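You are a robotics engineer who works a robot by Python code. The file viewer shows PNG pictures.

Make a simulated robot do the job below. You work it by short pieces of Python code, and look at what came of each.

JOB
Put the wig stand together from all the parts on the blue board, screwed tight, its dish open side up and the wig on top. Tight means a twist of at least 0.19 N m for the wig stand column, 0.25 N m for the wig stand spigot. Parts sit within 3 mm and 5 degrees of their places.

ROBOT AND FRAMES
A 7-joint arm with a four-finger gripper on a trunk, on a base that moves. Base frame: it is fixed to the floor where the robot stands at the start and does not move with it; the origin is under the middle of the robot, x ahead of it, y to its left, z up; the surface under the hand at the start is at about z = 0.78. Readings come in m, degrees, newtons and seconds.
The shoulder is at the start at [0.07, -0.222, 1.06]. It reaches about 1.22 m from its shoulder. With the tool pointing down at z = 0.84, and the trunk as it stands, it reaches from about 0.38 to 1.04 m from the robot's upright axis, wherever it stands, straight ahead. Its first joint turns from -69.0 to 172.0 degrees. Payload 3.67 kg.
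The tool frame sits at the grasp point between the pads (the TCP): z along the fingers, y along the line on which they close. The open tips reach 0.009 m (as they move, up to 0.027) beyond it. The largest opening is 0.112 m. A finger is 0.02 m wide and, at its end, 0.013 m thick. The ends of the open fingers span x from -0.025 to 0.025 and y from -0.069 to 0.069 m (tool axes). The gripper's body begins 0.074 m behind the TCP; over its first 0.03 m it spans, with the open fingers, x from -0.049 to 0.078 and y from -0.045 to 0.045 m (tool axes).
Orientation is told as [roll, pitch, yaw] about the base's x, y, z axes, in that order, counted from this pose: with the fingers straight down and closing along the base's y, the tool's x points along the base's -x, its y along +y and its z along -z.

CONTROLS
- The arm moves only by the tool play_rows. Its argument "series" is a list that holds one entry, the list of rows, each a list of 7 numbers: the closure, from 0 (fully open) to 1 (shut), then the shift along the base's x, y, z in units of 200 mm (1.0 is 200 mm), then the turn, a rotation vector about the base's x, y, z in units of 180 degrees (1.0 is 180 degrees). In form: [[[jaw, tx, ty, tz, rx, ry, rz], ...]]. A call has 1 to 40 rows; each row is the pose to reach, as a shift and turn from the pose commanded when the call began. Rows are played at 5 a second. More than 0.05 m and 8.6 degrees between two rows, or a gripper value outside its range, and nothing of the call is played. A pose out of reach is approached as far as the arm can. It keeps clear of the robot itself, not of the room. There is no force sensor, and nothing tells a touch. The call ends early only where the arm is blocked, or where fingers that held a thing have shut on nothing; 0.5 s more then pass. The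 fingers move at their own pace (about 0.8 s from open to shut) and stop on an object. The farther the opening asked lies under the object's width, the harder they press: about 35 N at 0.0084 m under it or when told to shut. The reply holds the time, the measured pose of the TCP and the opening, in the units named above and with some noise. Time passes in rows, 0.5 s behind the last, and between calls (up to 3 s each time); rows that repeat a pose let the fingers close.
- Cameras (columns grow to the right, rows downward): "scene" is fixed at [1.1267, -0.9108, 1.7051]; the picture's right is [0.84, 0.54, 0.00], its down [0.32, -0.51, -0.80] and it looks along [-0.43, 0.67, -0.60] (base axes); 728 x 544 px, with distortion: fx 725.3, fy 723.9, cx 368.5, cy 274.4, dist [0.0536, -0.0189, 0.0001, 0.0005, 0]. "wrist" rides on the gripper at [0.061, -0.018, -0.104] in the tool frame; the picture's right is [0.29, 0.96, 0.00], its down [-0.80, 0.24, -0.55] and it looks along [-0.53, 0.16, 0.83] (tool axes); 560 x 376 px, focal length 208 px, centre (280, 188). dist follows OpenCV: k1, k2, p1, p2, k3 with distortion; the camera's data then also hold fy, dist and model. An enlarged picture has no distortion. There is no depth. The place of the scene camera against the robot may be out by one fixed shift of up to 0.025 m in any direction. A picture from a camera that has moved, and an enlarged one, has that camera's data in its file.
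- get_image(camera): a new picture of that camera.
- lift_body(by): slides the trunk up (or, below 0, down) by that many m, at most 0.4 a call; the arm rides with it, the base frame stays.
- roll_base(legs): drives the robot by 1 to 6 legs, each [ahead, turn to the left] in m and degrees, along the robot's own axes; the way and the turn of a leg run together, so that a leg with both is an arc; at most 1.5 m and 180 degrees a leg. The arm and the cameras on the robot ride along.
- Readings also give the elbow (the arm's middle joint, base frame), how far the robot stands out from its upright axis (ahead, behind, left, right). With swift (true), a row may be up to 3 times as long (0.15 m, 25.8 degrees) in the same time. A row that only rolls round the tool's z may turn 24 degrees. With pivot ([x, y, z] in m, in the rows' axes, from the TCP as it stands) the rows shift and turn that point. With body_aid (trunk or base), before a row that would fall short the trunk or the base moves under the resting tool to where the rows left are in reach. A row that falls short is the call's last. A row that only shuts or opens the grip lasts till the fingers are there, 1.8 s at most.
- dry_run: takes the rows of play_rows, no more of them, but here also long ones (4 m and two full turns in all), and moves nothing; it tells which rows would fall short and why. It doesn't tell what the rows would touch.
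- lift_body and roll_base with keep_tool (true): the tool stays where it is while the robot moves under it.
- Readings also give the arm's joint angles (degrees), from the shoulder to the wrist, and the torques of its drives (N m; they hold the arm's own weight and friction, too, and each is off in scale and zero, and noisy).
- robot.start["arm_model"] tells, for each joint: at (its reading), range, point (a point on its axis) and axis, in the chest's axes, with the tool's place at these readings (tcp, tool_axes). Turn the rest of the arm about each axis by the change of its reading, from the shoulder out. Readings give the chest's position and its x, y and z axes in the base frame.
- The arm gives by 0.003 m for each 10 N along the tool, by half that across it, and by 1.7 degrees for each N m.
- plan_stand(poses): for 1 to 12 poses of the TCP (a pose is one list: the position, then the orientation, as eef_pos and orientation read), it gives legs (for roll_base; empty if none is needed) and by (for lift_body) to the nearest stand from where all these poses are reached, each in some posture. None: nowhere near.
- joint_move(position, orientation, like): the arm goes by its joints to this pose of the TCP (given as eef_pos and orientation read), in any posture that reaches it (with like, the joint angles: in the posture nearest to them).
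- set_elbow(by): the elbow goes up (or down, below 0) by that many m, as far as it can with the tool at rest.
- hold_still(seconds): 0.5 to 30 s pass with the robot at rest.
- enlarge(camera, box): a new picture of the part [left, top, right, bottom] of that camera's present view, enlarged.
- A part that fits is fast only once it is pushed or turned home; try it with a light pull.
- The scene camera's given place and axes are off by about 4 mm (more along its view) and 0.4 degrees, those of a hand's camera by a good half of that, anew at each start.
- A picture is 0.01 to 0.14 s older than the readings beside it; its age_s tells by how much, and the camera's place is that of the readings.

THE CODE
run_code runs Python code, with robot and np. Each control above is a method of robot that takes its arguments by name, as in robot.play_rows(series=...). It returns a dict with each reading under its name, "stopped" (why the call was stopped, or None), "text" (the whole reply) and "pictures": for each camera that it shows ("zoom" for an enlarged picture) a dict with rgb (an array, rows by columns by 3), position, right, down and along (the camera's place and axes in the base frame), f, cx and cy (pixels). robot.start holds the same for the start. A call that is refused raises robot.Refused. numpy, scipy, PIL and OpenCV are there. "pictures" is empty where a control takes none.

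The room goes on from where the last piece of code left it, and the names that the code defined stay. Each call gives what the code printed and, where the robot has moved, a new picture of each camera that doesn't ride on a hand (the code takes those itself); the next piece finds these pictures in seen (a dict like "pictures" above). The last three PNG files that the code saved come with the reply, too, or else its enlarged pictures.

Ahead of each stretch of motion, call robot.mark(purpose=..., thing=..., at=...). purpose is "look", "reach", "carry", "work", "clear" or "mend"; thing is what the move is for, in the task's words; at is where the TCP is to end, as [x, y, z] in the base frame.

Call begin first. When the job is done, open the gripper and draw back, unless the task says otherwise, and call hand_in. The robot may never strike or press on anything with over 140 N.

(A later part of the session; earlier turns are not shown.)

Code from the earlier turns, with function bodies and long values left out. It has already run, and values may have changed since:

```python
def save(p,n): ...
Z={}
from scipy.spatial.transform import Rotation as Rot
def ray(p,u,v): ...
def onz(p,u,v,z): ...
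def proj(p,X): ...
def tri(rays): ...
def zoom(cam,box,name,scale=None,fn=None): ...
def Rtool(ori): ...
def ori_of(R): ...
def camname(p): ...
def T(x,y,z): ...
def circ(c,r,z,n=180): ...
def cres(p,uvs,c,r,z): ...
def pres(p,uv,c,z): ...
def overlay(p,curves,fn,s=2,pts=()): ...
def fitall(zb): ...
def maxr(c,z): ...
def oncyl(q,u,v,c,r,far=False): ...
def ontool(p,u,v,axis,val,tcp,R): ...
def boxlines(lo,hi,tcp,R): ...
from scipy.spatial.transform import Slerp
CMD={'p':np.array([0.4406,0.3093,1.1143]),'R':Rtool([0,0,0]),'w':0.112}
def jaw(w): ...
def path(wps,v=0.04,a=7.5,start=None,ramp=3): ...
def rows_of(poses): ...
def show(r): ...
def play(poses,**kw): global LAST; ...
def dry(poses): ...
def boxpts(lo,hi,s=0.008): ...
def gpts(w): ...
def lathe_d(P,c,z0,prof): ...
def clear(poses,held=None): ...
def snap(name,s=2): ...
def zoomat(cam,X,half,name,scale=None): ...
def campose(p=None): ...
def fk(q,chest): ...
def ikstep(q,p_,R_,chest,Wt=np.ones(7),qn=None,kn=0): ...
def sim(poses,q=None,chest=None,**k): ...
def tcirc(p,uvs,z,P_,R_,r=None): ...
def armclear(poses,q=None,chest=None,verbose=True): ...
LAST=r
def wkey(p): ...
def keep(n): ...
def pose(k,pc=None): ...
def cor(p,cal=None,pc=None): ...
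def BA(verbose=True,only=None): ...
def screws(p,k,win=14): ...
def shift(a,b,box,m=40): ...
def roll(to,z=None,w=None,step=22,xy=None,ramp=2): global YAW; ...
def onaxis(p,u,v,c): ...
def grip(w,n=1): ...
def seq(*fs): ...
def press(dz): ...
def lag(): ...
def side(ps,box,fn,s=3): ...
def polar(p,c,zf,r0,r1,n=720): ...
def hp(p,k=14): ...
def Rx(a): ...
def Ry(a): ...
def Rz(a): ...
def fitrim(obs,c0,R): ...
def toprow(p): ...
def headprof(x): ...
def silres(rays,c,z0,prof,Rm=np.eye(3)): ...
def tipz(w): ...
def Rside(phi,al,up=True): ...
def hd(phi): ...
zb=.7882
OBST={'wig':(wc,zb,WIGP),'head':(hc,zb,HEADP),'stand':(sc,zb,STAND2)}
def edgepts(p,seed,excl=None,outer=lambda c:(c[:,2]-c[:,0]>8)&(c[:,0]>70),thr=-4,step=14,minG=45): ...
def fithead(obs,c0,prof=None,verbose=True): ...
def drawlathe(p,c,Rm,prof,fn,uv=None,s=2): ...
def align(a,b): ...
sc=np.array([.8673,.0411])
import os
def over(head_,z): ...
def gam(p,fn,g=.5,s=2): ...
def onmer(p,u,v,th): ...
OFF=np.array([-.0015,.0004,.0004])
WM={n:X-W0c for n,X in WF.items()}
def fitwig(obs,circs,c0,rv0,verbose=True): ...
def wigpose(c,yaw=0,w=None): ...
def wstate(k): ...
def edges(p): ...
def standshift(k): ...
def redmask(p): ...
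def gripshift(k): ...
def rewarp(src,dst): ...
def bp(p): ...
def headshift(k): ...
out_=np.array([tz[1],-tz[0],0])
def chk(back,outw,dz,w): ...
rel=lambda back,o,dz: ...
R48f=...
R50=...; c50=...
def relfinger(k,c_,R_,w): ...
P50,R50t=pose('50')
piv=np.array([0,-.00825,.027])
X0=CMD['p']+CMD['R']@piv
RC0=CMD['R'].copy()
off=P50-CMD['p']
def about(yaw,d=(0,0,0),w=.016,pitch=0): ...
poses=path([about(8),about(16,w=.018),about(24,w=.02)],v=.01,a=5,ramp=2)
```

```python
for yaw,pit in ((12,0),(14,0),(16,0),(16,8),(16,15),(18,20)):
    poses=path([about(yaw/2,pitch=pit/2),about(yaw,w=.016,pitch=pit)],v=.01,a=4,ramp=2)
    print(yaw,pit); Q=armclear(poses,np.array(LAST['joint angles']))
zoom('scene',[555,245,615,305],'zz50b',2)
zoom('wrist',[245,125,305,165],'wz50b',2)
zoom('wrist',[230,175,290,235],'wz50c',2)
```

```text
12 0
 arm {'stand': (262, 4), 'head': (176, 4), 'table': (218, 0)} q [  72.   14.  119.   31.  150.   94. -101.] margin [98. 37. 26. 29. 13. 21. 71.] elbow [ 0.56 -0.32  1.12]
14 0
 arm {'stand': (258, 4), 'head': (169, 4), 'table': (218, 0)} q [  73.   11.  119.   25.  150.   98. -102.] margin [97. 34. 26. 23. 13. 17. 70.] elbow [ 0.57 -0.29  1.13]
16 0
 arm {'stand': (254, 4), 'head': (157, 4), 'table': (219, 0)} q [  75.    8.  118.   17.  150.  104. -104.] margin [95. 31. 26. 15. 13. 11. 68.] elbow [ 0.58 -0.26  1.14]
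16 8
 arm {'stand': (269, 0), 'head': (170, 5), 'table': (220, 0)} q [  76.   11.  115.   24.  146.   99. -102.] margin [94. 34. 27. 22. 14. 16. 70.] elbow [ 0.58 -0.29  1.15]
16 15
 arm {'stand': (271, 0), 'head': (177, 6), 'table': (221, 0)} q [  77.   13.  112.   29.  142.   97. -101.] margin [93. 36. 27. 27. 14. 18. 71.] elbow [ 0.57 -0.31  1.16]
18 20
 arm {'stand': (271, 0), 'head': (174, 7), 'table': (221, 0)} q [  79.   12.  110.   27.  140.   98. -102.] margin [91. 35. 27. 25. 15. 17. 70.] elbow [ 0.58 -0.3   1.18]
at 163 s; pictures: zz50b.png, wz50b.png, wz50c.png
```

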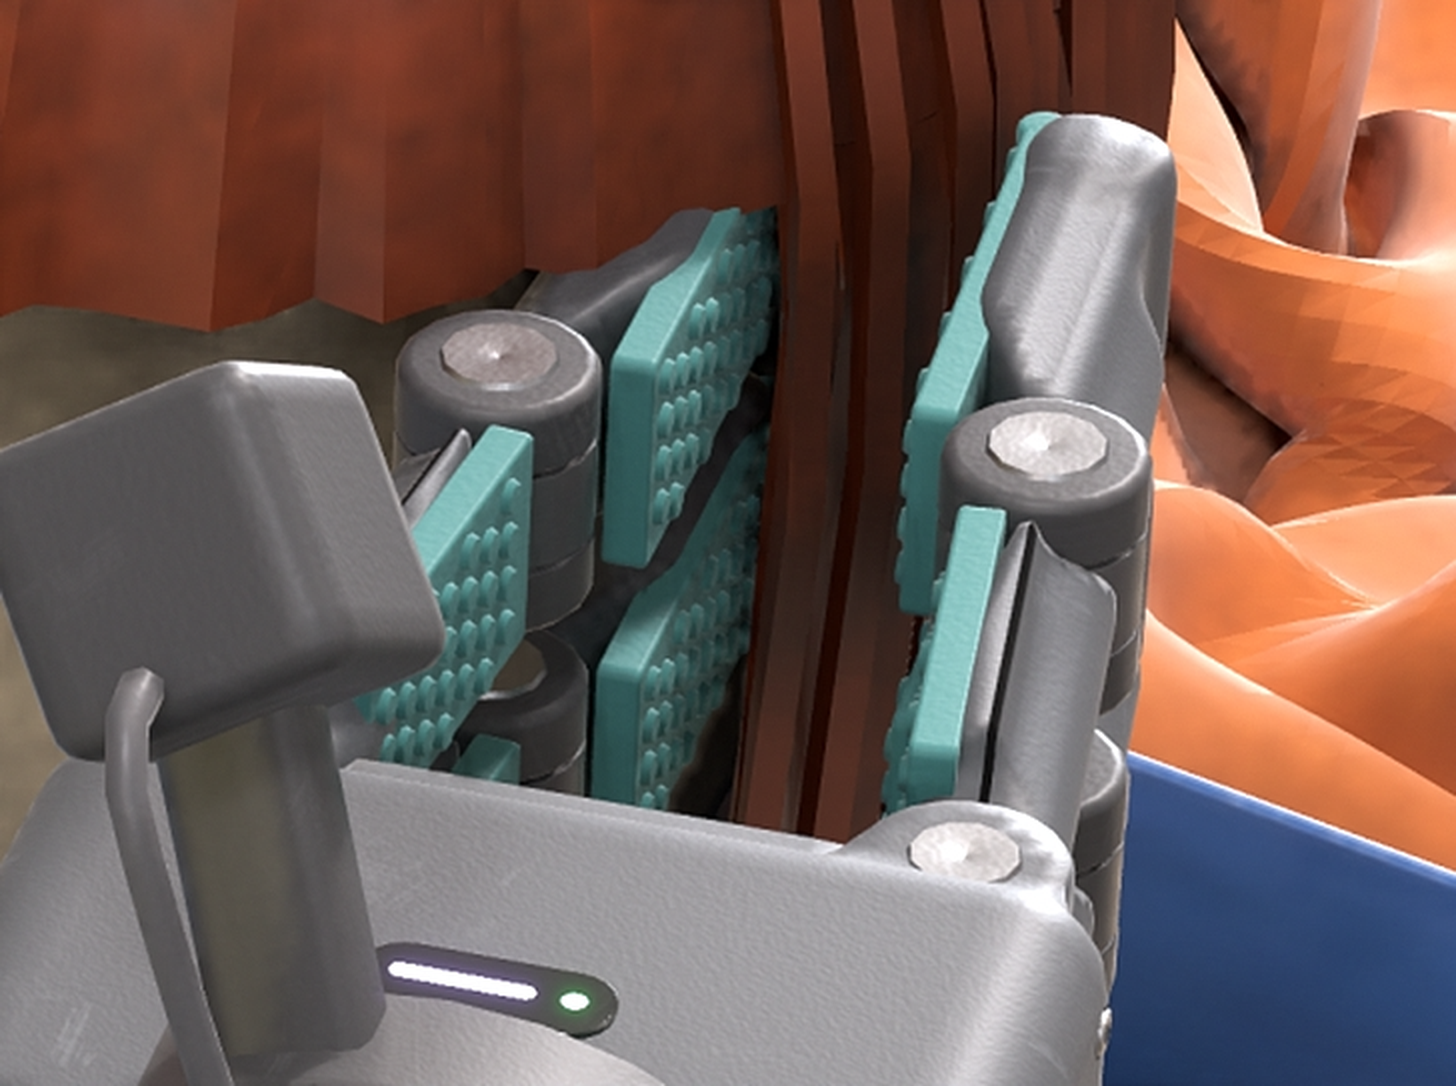

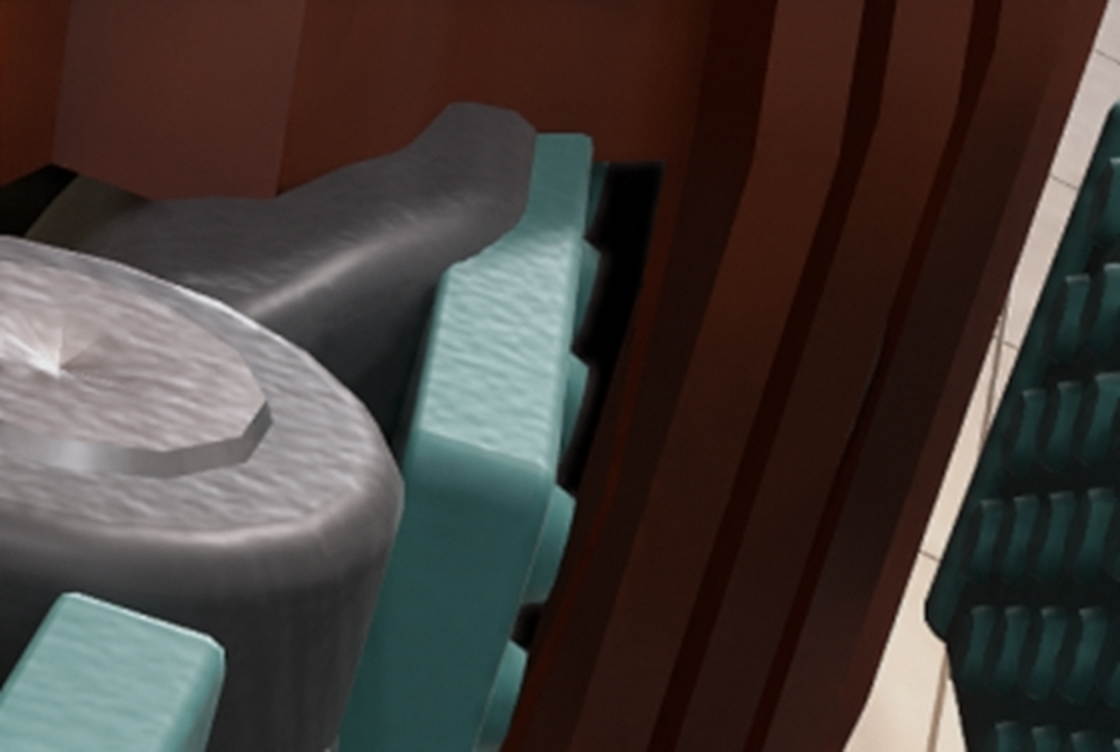

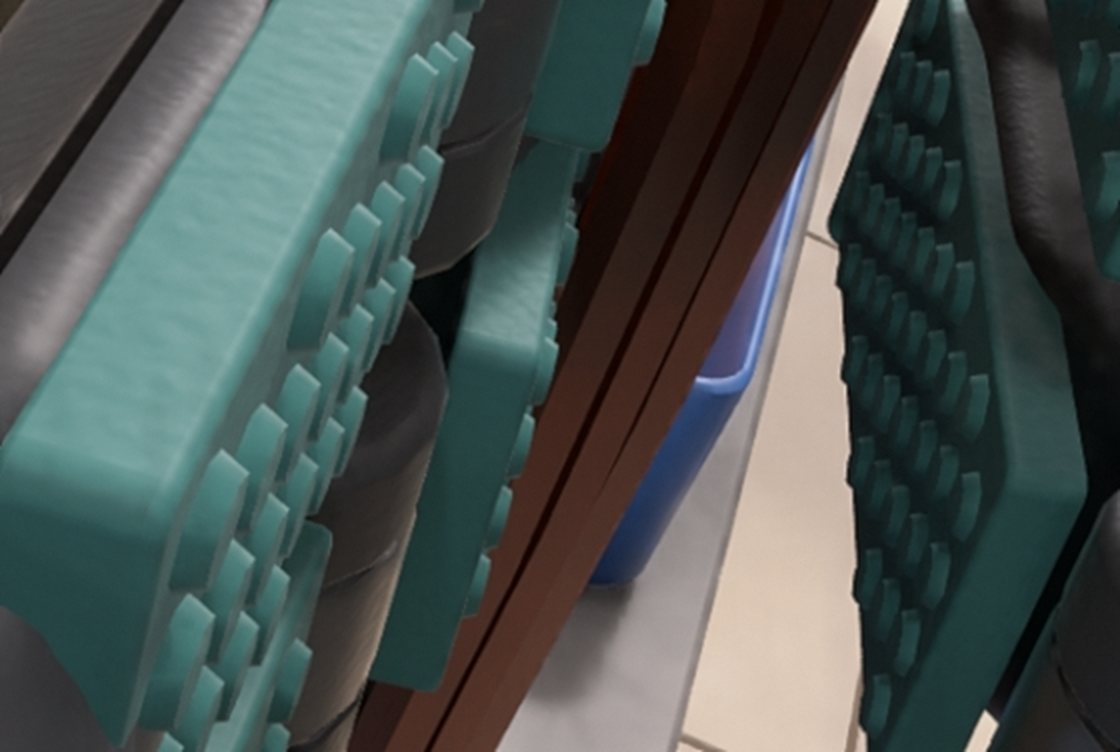

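```python
X1=CMD['p']+CMD['R']@np.array([0.0,-.00825,.027])
e=about(15,(-.0005,.0015,.002),w=.016,pitch=9)
robot.mark(purpose='mend',thing='wig',at=[float(x) for x in e[0]])
poses=path([about(8,(0,.001,.001),pitch=2),e],v=.01,a=4,ramp=2)
clear(poses); armclear(poses,np.array(LAST['joint angles'])); dry(poses)
play(poses)
def look(k):
    keep(k)
    p=zoom('scene',[440,280,540,355],'zd'+k,2); p=zoom('wrist',[0,210,150,330],'wd'+k,2); p=zoom('scene',[550,240,625,305],'zz'+k,2)
    for f_ in ('zd','wd','zz'): os.remove(f_+k+'.png')
    snap('w'+k)
    zoom('wrist',[220,115,370,255],'wz'+k,2)
    zoom('scene',[435,130,675,370],'z'+k,2)
look('51')
```

```text
6 rows; clearance {'stand': (np.float64(142.3), 0), 'head': (np.float64(10.9), 0), 'board': (np.float64(232.4), 0)}
 arm {'stand': (268, 0), 'head': (175, 5), 'table': (220, 0)} q [  75.   13.  115.   29.  146.   97. -101.] margin [95. 36. 27. 27. 14. 18. 71.] elbow [ 0.57 -0.31  1.15]
every row is in reach
stopped None | t 164.9 pos [0.9709, -0.0231, 1.0787] ori [39.2, 78.6, -30.3] open 0.0157
  q [75.5, 13.1, 115.1, 29.1, 145.3, 96.3, -100.4] tau [56.9, -1.91, 9.8, 11.86, 2.11, 0.37, 0.52] elbow [0.5709, -0.3054, 1.147] chest [0.0007, -0.0007, 1.2603]
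  cmd [ 0.9711 -0.0252  1.0773] [ 40.2  78.9 -29.2] 0.016 err mm [-0.2  2.1  1.4]
campose [ 0.971  -0.0244  1.0795] [ 39.17  78.66 -30.05] minus cmd [-0.1  0.8  2.2]
at 165 s; pictures: scene, w51.png, wz51.png, z51.png
```

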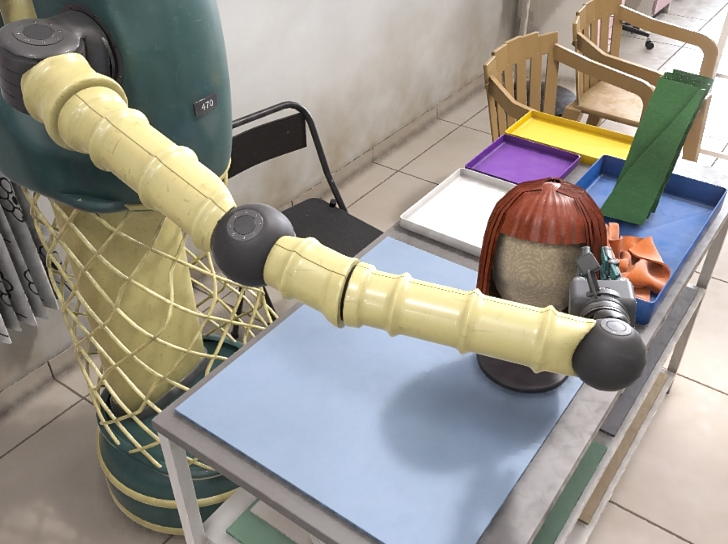

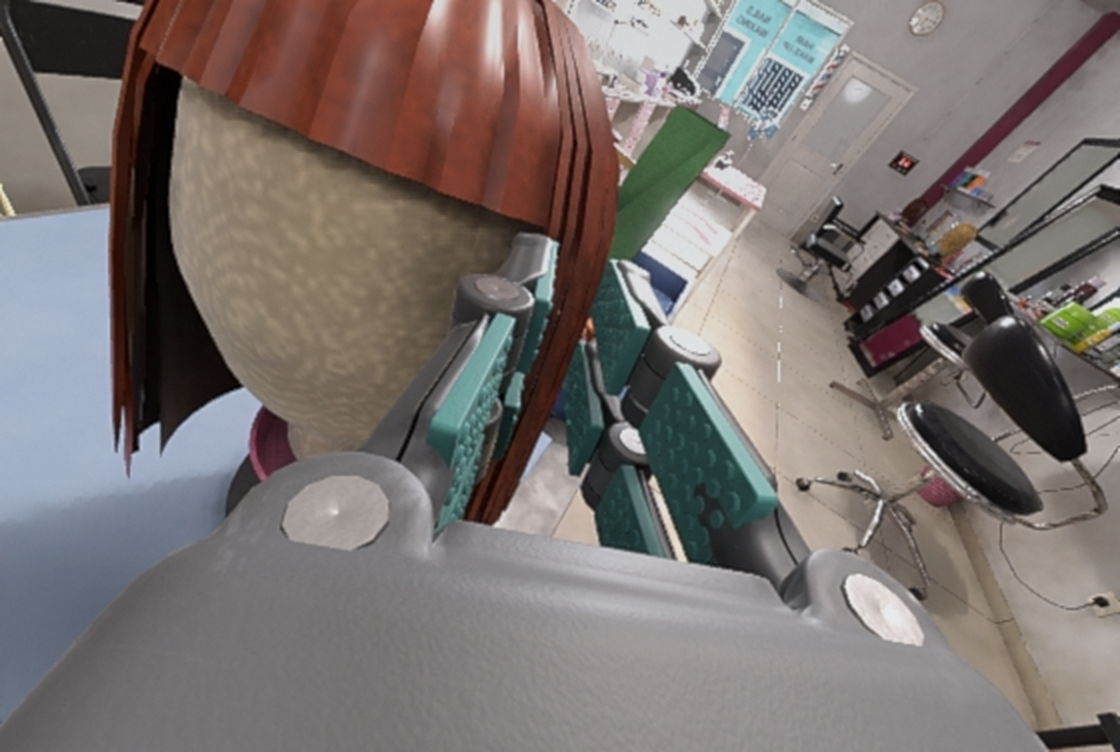

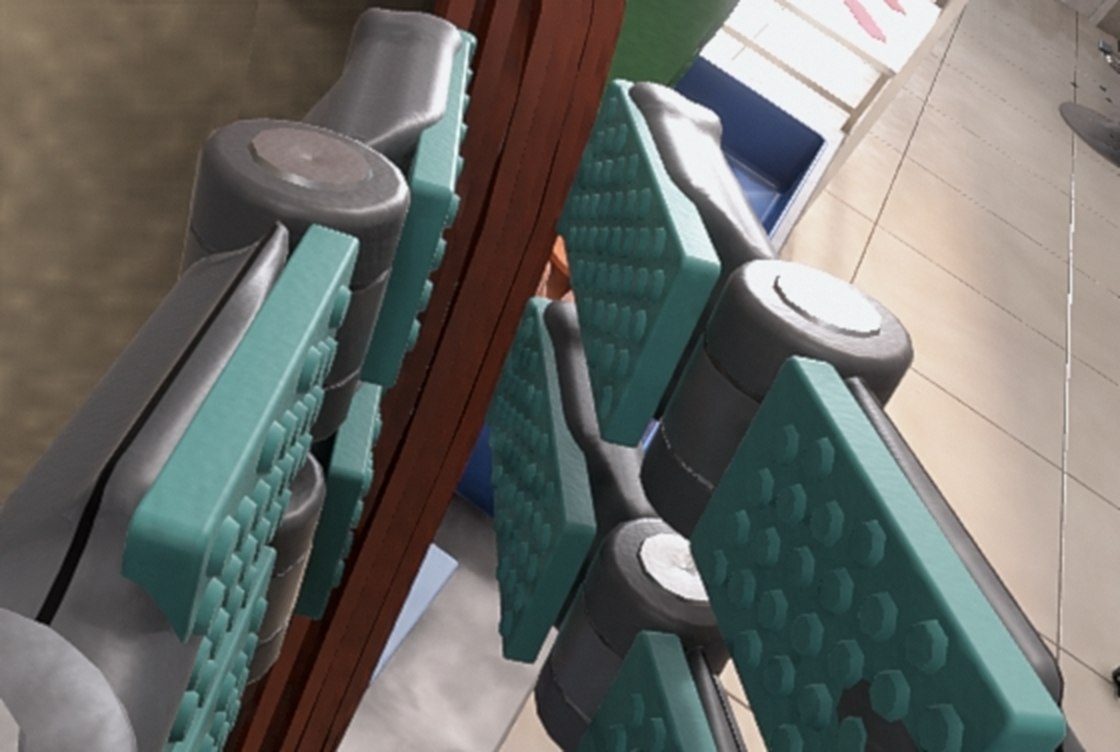

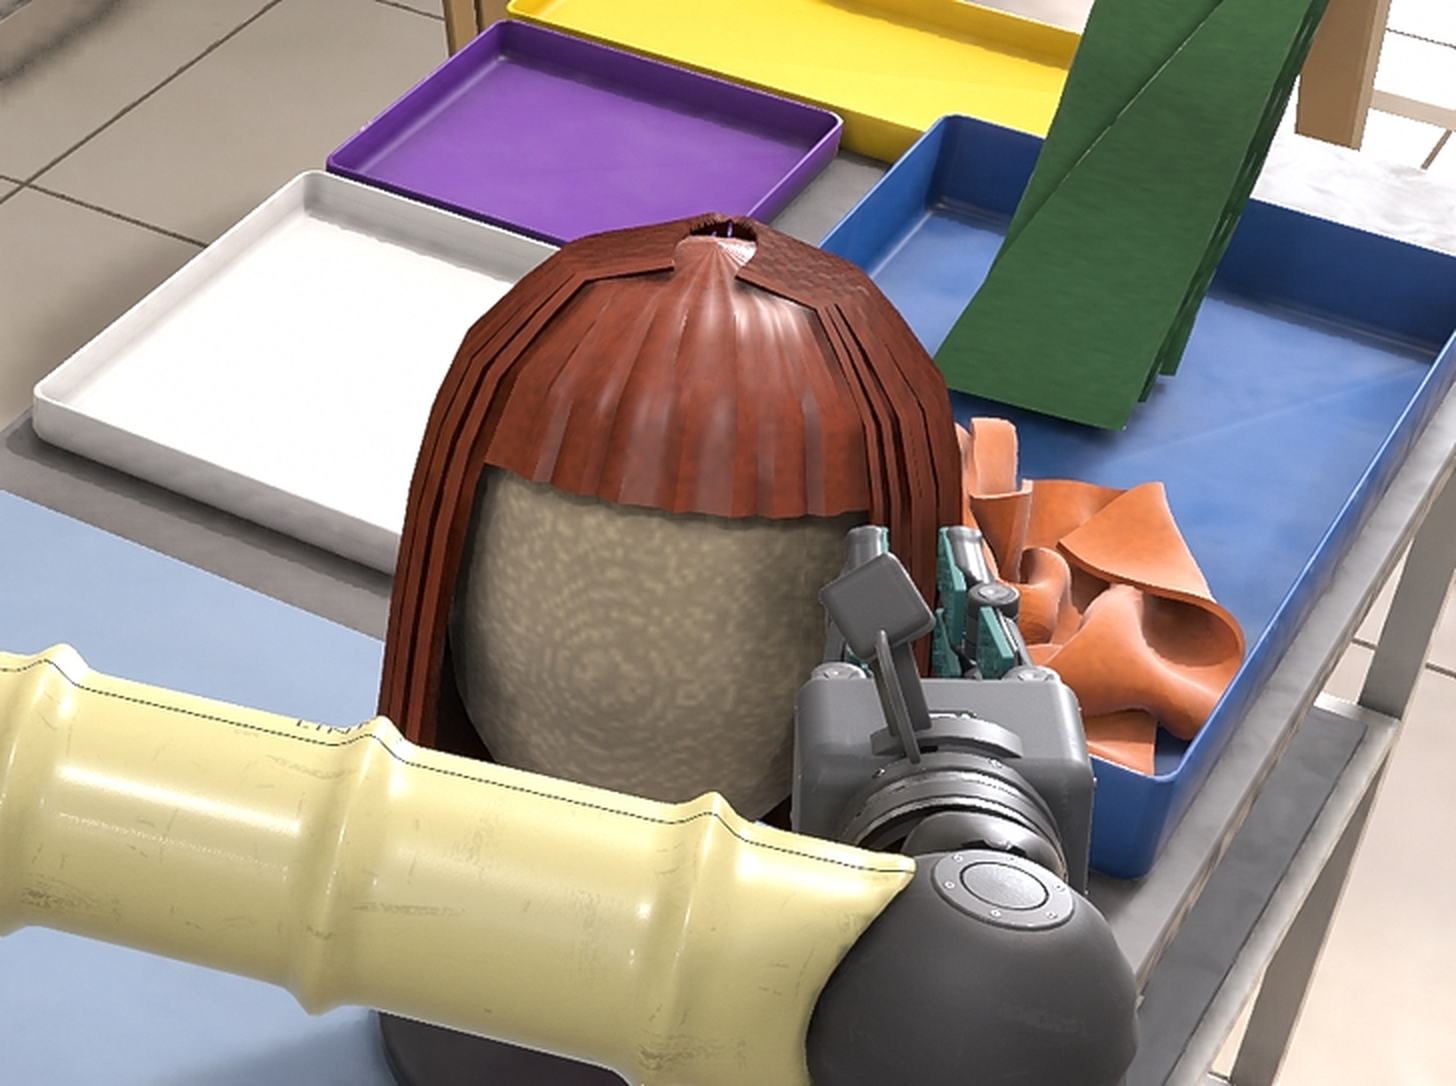

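```python
print(headshift('51')); 
zoom('wrist',[50,0,320,181],'wa51',2)
zoom('wrist',[40,130,220,251],'wb51',2)
zoom('scene',[480,170,620,275],'zt51',2)
```

```text
[2.93 0.62 0.95]
at 165 s; pictures: wa51.png, wb51.png, zt51.png
```

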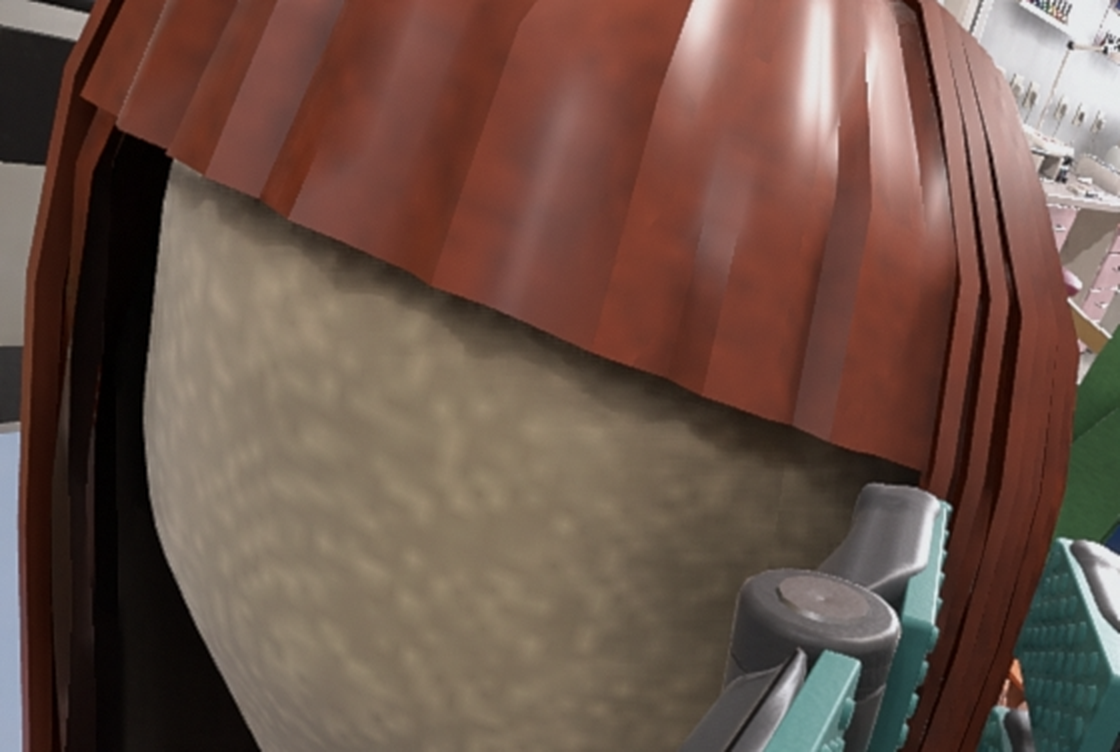

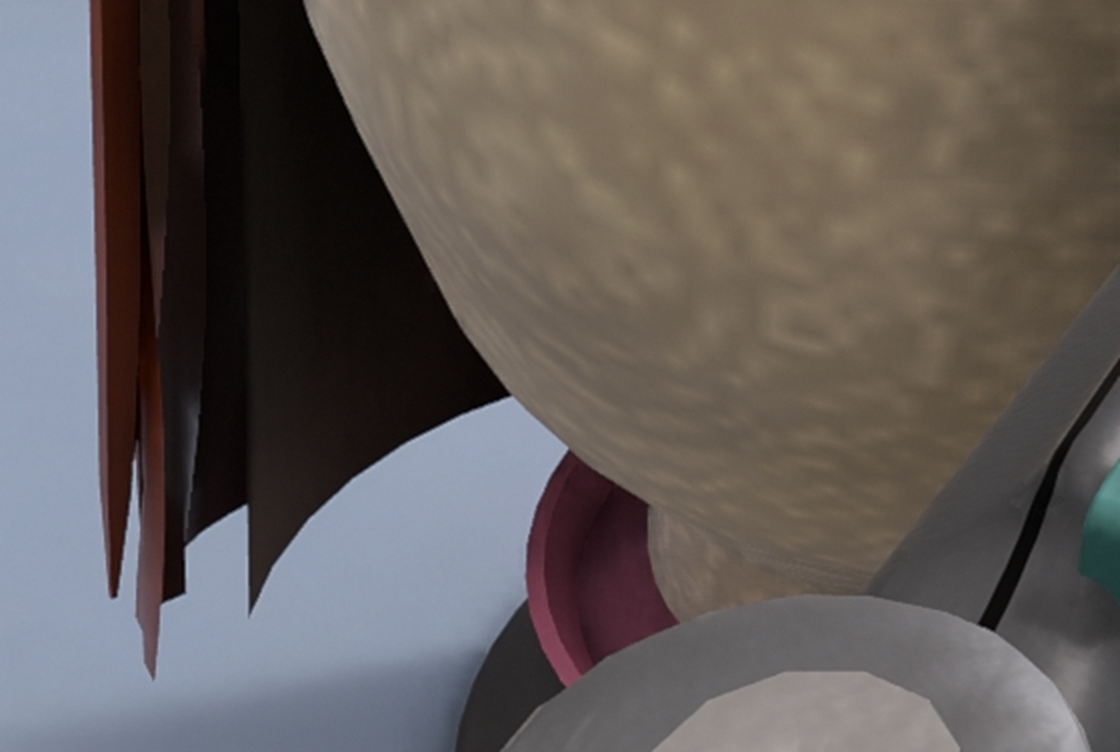

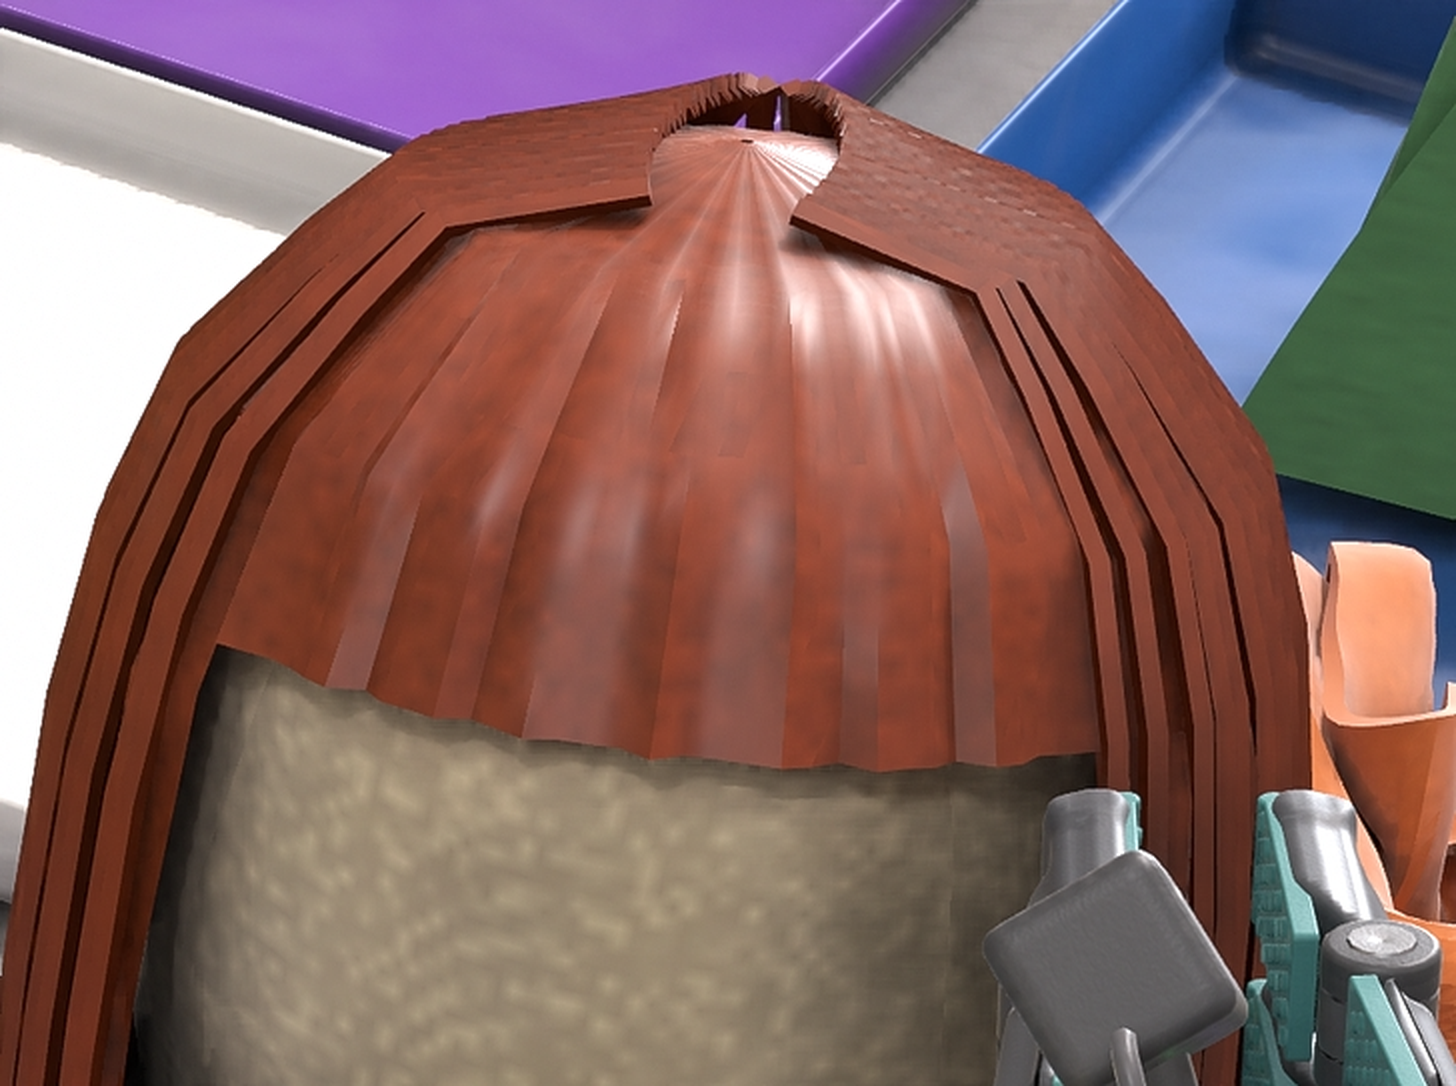

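```python
ob=[(Z['zt51'],{'top':(747,142),'F1':(217,644),'F2':(330,688),'F3':(437,717),'F4':(523,739),'F5':(650,760),'F6':(781,770),'F7':(877,772),'F8':(996,766)}),
    (Z['wa51'],{'F2':(205,176),'F3':(289,218),'F4':(432,287),'F5':(594,352),'F6':(703,396),'F8':(830,443)}),(Z['wb51'],{'Rb':(153,681)})]
c51,R51=fitwig([ob[0],ob[2]],[(Z['wb51'],[(249,615),(272,566),(310,518),(352,477),(405,443),(455,417),(505,398)])],[.88,.0,.89],[-.25,0,np.radians(-76)])
for n in WM:
    X=R51@WM[n]+c51
    print(n,(proj(cor(Z['wa51']),X)[0]*2).round(0),(proj(cor(Z['zt51']),X)[0]*2).round(0))
relfinger('51',c51,R51,.0157)
drawlathe(Z['w51'],np.r_[sc[:2],.881],np.eye(3),OBST['head'][2],'o3.png')
overlay(Z['wb51'],[circ(sc[:2],.066,.8785),circ(sc[:2],.0452,.881),circ(sc[:2],.082,zb+.013),circ(sc[:2],.082,zb),circ((0,0),.0875,0)@R51.T+c51],'o2.png')
```

```text
wig bottom [0.8835 0.0101 0.9022] axis [-0.115   0.2441  0.9629] tilt 15.66 yaw -80.5 top [0.8551 0.0704 1.1401] max 1.0
top [760. -68.] [748. 147.]
F5 [420. 291.] [648. 759.]
F6 [588. 359.] [787. 768.]
F7 [696. 401.] [883. 771.]
Rb [ 60. 992.] [  52. 1699.]
Lb [ 676. 1199.] [ 990. 1846.]
Ln [ 692. 1154.] [ 990. 1823.]
F1 [ 75. 105.] [214. 644.]
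F2 [112. 137.] [323. 689.]
F3 [198. 185.] [433. 719.]
F4 [279. 226.] [519. 738.]
F8 [825. 447.] [1005.  766.]
51 0.025 -0.0078 r 0.1053 ang 47.5 h 0.1794
51 0.025 -0.0209 r 0.0979 ang 41.5 h 0.1780
51 0.025 0.0078 r 0.1156 ang 53.6 h 0.1809
51 -0.025 -0.0078 r 0.1040 ang 51.7 h 0.1300
51 -0.025 -0.0209 r 0.0958 ang 46.0 h 0.1287
51 -0.025 0.0078 r 0.1150 ang 57.5 h 0.1316
wig axis at z=1.03 [0.8688 0.0413 1.0253]
at 165 s; pictures: o3.png, o2.png
```

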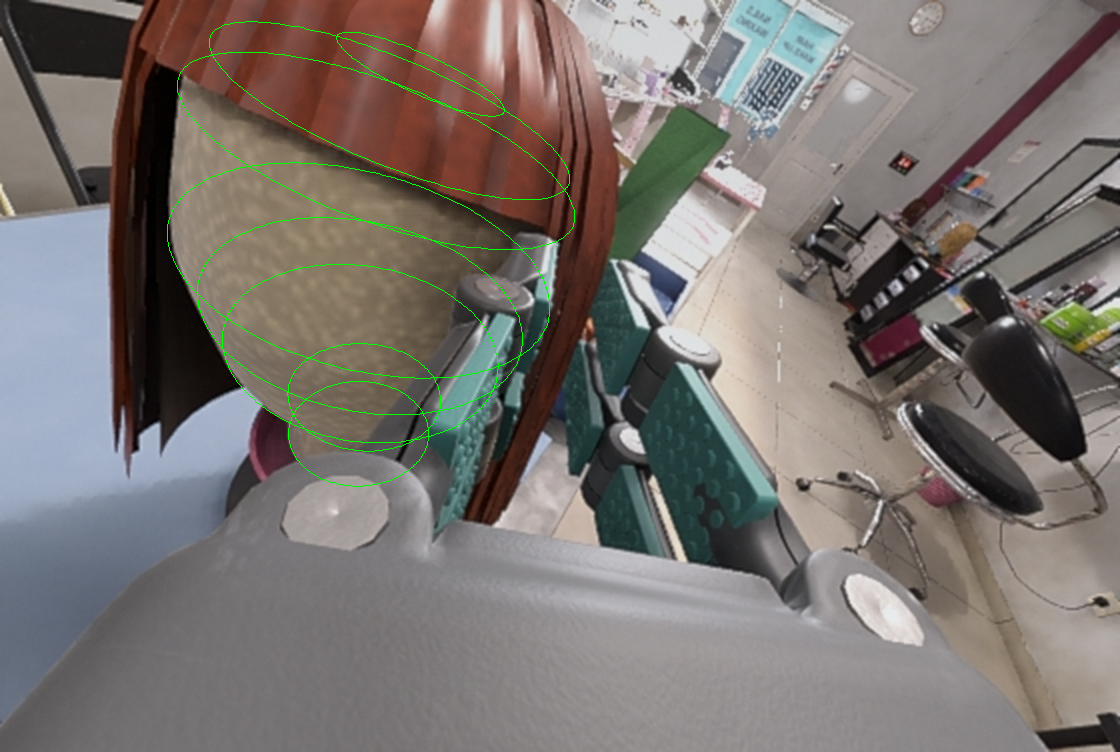

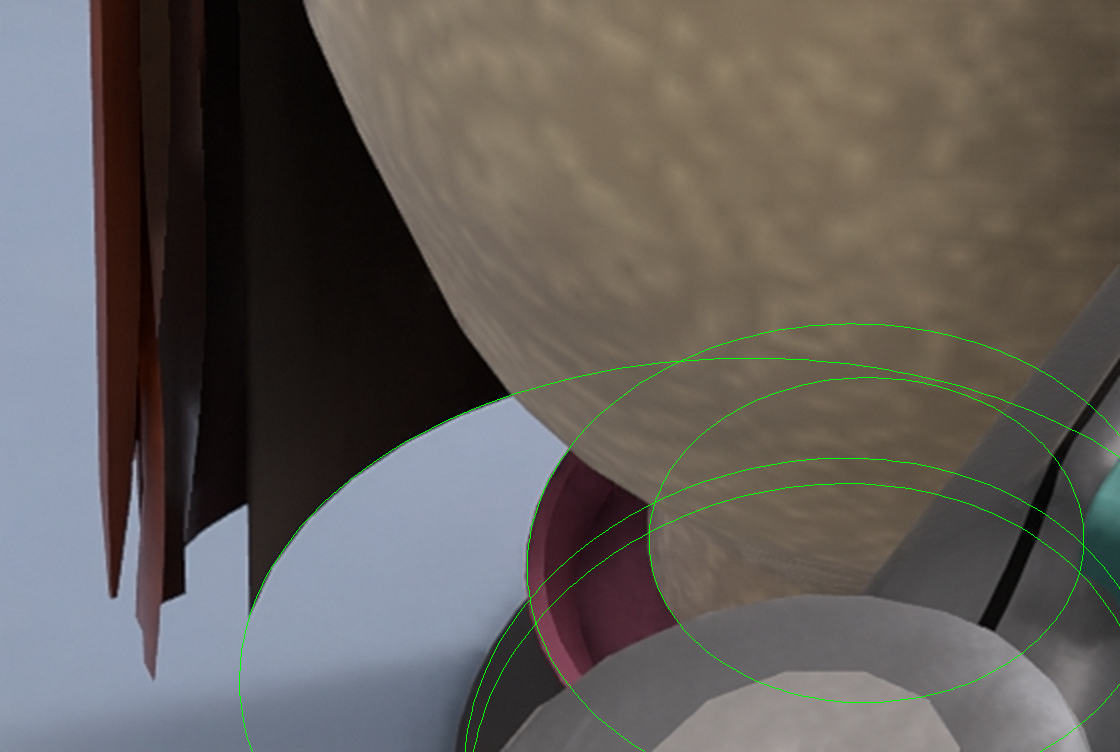

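```python
ob=[ob[0],(Z['wa51'],{'F1':(80,97),'F2':(117,128),'F3':(205,176),'F4':(289,218),'F5':(432,287),'F6':(594,352),'F7':(703,396),'F8':(830,443)}),ob[2]]
c51,R51=fitwig(ob,[(Z['wb51'],[(249,615),(272,566),(310,518),(352,477),(405,443),(455,417),(505,398)])],[.88,.0,.89],[-.25,0,np.radians(-76)])
print('old pinch: tool axes in wig frame',(R48f.T@pose('48')[1]).round(3))
from scipy.spatial import cKDTree
WP=[]
for h in np.arange(0,.25,.004):
    ro=np.interp(h,[0,.14,.178,.2,.225,.245,.252],[.098,.097,.091,.084,.064,.035,0.01])
    for r_ in (ro,ro-.006,ro-.012):
        for a in np.arange(-177,183,2.):
            if h>=.178 or abs(a-3)>=52: WP.append([r_*np.cos(np.radians(a)),r_*np.sin(np.radians(a)),h])
WT_=cKDTree(np.array(WP))
def wclear(poses,c_,R_): print(' wig gap',[round(float(WT_.query((gpts(max(w,.005))@Rm.T+p_-c_)@R_)[0].min())*1e3) for p_,Rm,w in poses])
SEG=75.5; nS=np.r_[np.cos(np.radians(SEG)),np.sin(np.radians(SEG)),0]; tS=np.r_[-nS[1],nS[0],0]
Rg=Rside(SEG+90,80); print(Rg.round(3)); print(Rside(SEG+90,10).round(3))
```

```text
wig bottom [0.8836 0.0099 0.9024] axis [-0.1157  0.2477  0.9619] tilt 15.86 yaw -80.4 top [0.855  0.0711 1.14  ] max 1.2
old pinch: tool axes in wig frame [[-0.009  0.25  -0.968]
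 [-0.127  0.96   0.249]
 [ 0.992  0.125  0.023]]
[[-0.953  0.25  -0.168]
 [ 0.247  0.968  0.043]
 [ 0.174  0.    -0.985]]
[[-0.168  0.25  -0.953]
 [ 0.043  0.968  0.247]
 [ 0.985  0.    -0.174]]
at 165 s; pictures: none, as the robot has not moved
```

```python
GR=Rside(SEG+90,12); GT=nS*.0905+tS*(-.009)+np.array([0,0,.030])-GR[:,2]*.027
def gp(c_,R_,back=0,w=None,up=0,outw=0): return c_+R_@(GT-tS*back+np.array([0,0,up])+nS*outw)-OFF,R_@GR,w
OFF=np.array([-.0007,.0012,0.0003])
def upright(R_):
    a=np.cross(R_[:,2],[0,0,1]); return Rot.from_rotvec(a/np.linalg.norm(a)*np.arccos(R_[2,2])).as_matrix()@R_
Ru=upright(R51)
Rm_=Slerp([0,1],Rot.from_matrix([CMD['R'],R51@GR]))
w1=(CMD['p']-CMD['R'][:,2]*.012+np.array([0,0,-.02]),Rm_(.2).as_matrix(),.02)
a=gp(c51,R51,.036,.03,up=.05,outw=.005); w2=(a[0],Rm_(.7).as_matrix(),.03)
poses=path([w1,w2,gp(c51,R51,.028,.034,up=.008),gp(c51,R51,0,.034)],v=.02,a=5,ramp=3)
clear(poses); wclear([(p_+OFF,R_,w) for p_,R_,w in poses],c51,R51); Q=armclear(poses,np.array(LAST['joint angles'])); dry(poses)
fin=path([gp(np.r_[sc[:2],.898],Ru,0,.009),gp(np.r_[sc[:2],.884],Ru,0,.022),gp(np.r_[sc[:2],.884],Ru,0.06,.022)],start=poses[-1],v=.01,a=3)
clear(fin); armclear(fin,Q[-1]); print(poses[-1][0],ori_of(poses[-1][1]))
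```

```text
11 rows; clearance {'stand': (np.float64(46.5), 10), 'head': (np.float64(1.6), 5), 'board': (np.float64(130.6), 10)}
 wig gap [11, 14, 15, 16, 16, 14, 10, 7, 7, 7, 7]
 arm {'stand': (225, 10), 'head': (146, 10), 'table': (220, 10)} q [ 68.  28. 107.  62. 131.  54. -84.] margin [95. 37. 32. 28. 19. 20. 72.] elbow [ 0.52 -0.44  1.1 ]
every row is in reach
15 rows; clearance {'stand': (np.float64(11.4), 7), 'head': (np.float64(2.0), 2), 'board': (np.float64(100.6), 7)}
 arm {'stand': (177, 7), 'head': (140, 3), 'table': (132, 14)} q [ 60.  29. 115.  57. 143.  61. -91.] margin [102.  48.  32.  54.  21.  54.  81.] elbow [ 0.49 -0.44  1.04]
[ 0.9665 -0.022   0.957 ] [ 17.2232  63.047  -77.972 ]
at 165 s; pictures: scene
```

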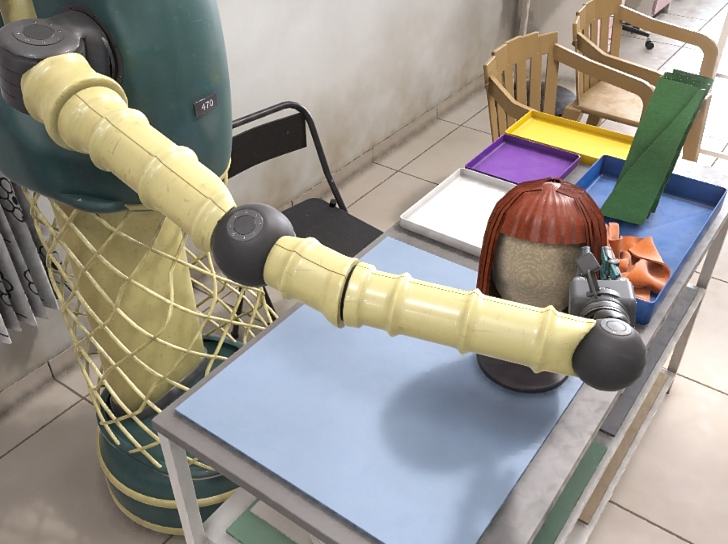

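```python
def hgap(poses): print(' head gap',[round(float(lathe_d(gpts(max(w,.005))@Rm.T+p_+OFF,*OBST['head']).min())*1e3,1) for p_,Rm,w in poses],' stand',[round(float(lathe_d(gpts(max(w,.005))@Rm.T+p_+OFF,*OBST['stand']).min())*1e3) for p_,Rm,w in poses])
for pit,hh in ((12,.03),(8,.028),(5,.027)):
    GR=Rside(SEG+90,pit); GT=nS*.0905+tS*(-.009)+np.array([0,0,hh])-GR[:,2]*.027
    print(pit,hh); hgap([gp(np.r_[sc[:2],z],Ru,b,w) for z,b,w in ((.902,0,.009),(.895,0,.009),(.888,0,.009),(.895,0,.018),(.888,0,.018),(.88,0,.018),(.888,.015,.018),(.888,.03,.018))])
GR=Rside(SEG+90,8); GT=nS*.0905+tS*(-.009)+np.array([0,0,.028])-GR[:,2]*.027
Rm_=Slerp([0,1],Rot.from_matrix([CMD['R'],R51@GR]))
w1=(CMD['p']-CMD['R'][:,2]*.014+np.array([0,0,-.02]),Rm_(.2).as_matrix(),.016)
a=gp(c51,R51,.04,.03,up=.05,outw=.008); w2=(a[0],Rm_(.7).as_matrix(),.024)
poses=path([w1,w2,gp(c51,R51,.03,.032,up=.008,outw=.001),gp(c51,R51,0,.032)],v=.02,a=5,ramp=3)
hgap(poses); wclear([(p_+OFF,R_,w) for p_,R_,w in poses],c51,R51); Q=armclear(poses,np.array(LAST['joint angles']))
fin=path([gp(np.r_[sc[:2],.898],Ru,0,.009),gp(np.r_[sc[:2],.884],Ru,0,.009),gp(np.r_[sc[:2],.884],Ru,0.06,.018)],start=gp(c51,R51,0,.009),v=.01,a=3)
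hgap(fin); _=armclear(fin,Q[-1])
```

```text
12 0.03
 head gap [7.3, 10.6, 14.0, 7.1, 10.5, 14.3, 12.9, 17.6]  stand [31, 24, 17, 23, 16, 8, 17, 22]
8 0.028
 head gap [8.9, 12.3, 15.6, 8.3, 11.7, 15.6, 14.1, 19.0]  stand [28, 22, 15, 20, 13, 6, 15, 19]
5 0.027
 head gap [9.4, 12.8, 16.2, 8.8, 12.2, 16.1, 14.9, 20.0]  stand [27, 20, 14, 19, 12, 5, 14, 18]
 head gap [15.8, 19.6, 17.9, 12.7, 7.8, 9.8, 12.4, 10.9, 8.0, 7.1]  stand [144, 141, 131, 120, 109, 90, 71, 55, 47, 44]
 wig gap [11, 17, 18, 19, 18, 13, 8, 6, 6, 6]
 arm {'stand': (220, 9), 'head': (152, 9), 'table': (202, 9)} q [ 66.  28. 109.  60. 134.  55. -87.] margin [95. 37. 32. 28. 19. 20. 72.] elbow [ 0.51 -0.43  1.08]
 head gap [14.3, 11.3, 8.6, 7.5, 8.0, 9.7, 13.6, 17.1, 17.5, 19.4, 22.4, 26.3, 31.0, 34.5, 36.4]  stand [50, 47, 43, 37, 32, 27, 19, 12, 13, 15, 18, 23, 28, 33, 35]
 arm {'stand': (173, 7), 'head': (147, 2), 'table': (113, 14)} q [ 58.  27. 117.  55. 146.  62. -94.] margin [104.  47.  30.  52.  18.  53.  78.] elbow [ 0.48 -0.43  1.02]
at 165 s; pictures: none, as the robot has not moved
```

```python
robot.mark(purpose='mend',thing='wig',at=[float(x) for x in poses[-1][0]])
play(poses)
keep('52'); snap('w52'); zoom('wrist',[200,100,400,234],'wz52',2); zoom('scene',[420,160,700,370],'z52',2)
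for n in WM:
    X=R51@WM[n]+c51
    print(n,(proj(cor(Z['w52']),X)[0]*2).round(0),(proj(cor(Z['z52']),X)[0]*2).round(0))
relfinger('52',c51,R51,LAST['opening'])
```

```text
stopped None | t 167.8 pos [0.9664, -0.0213, 0.9556] ori [20.0, 66.6, -74.8] open 0.0303
  q [66.7, 27.9, 108.6, 60.5, 134.5, 55.0, -87.4] tau [51.5, 2.71, 17.79, 11.48, 1.63, -0.09, 0.55] elbow [0.5117, -0.4363, 1.0805] chest [0.0005, -0.0011, 1.2609]
  cmd [ 0.9669 -0.0233  0.9533] [ 20.   66.8 -75. ] 0.032 err mm [-0.5  2.   2.3]
campose [ 0.9654 -0.0196  0.955 ] [ 20.01  66.57 -74.56] minus cmd [-1.5  3.7  1.7]
top [1598. 9719.] [691. 124.]
F5 [ 874. 1952.] [642. 429.]
F6 [ 579. 3312.] [711. 433.]
F7 [-374. 8484.] [759. 435.]
Rb [-187.  472.] [343. 899.]
Lb [531. 447.] [812. 973.]
Ln [517. 415.] [812. 961.]
F1 [1745. 1858.] [425. 372.]
F2 [1392. 1608.] [479. 394.]
F3 [1203. 1602.] [534. 409.]
F4 [1067. 1655.] [578. 419.]
F8 [ 1800. -4772.] [820. 433.]
52 0.025 -0.0152 r 0.0744 ang 73.2 h 0.0546
52 0.025 -0.0282 r 0.0614 ang 72.6 h 0.0545
52 0.025 0.0152 r 0.1046 ang 74.0 h 0.0547
52 -0.025 -0.0152 r 0.0752 ang 67.8 h 0.0051
52 -0.025 -0.0282 r 0.0624 ang 66.1 h 0.0051
52 -0.025 0.0152 r 0.1053 ang 70.1 h 0.0052
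wig axis at z=1.03 [0.8688 0.0415 1.0251]
at 168 s; pictures: scene, w52.png, wz52.png, z52.png
```

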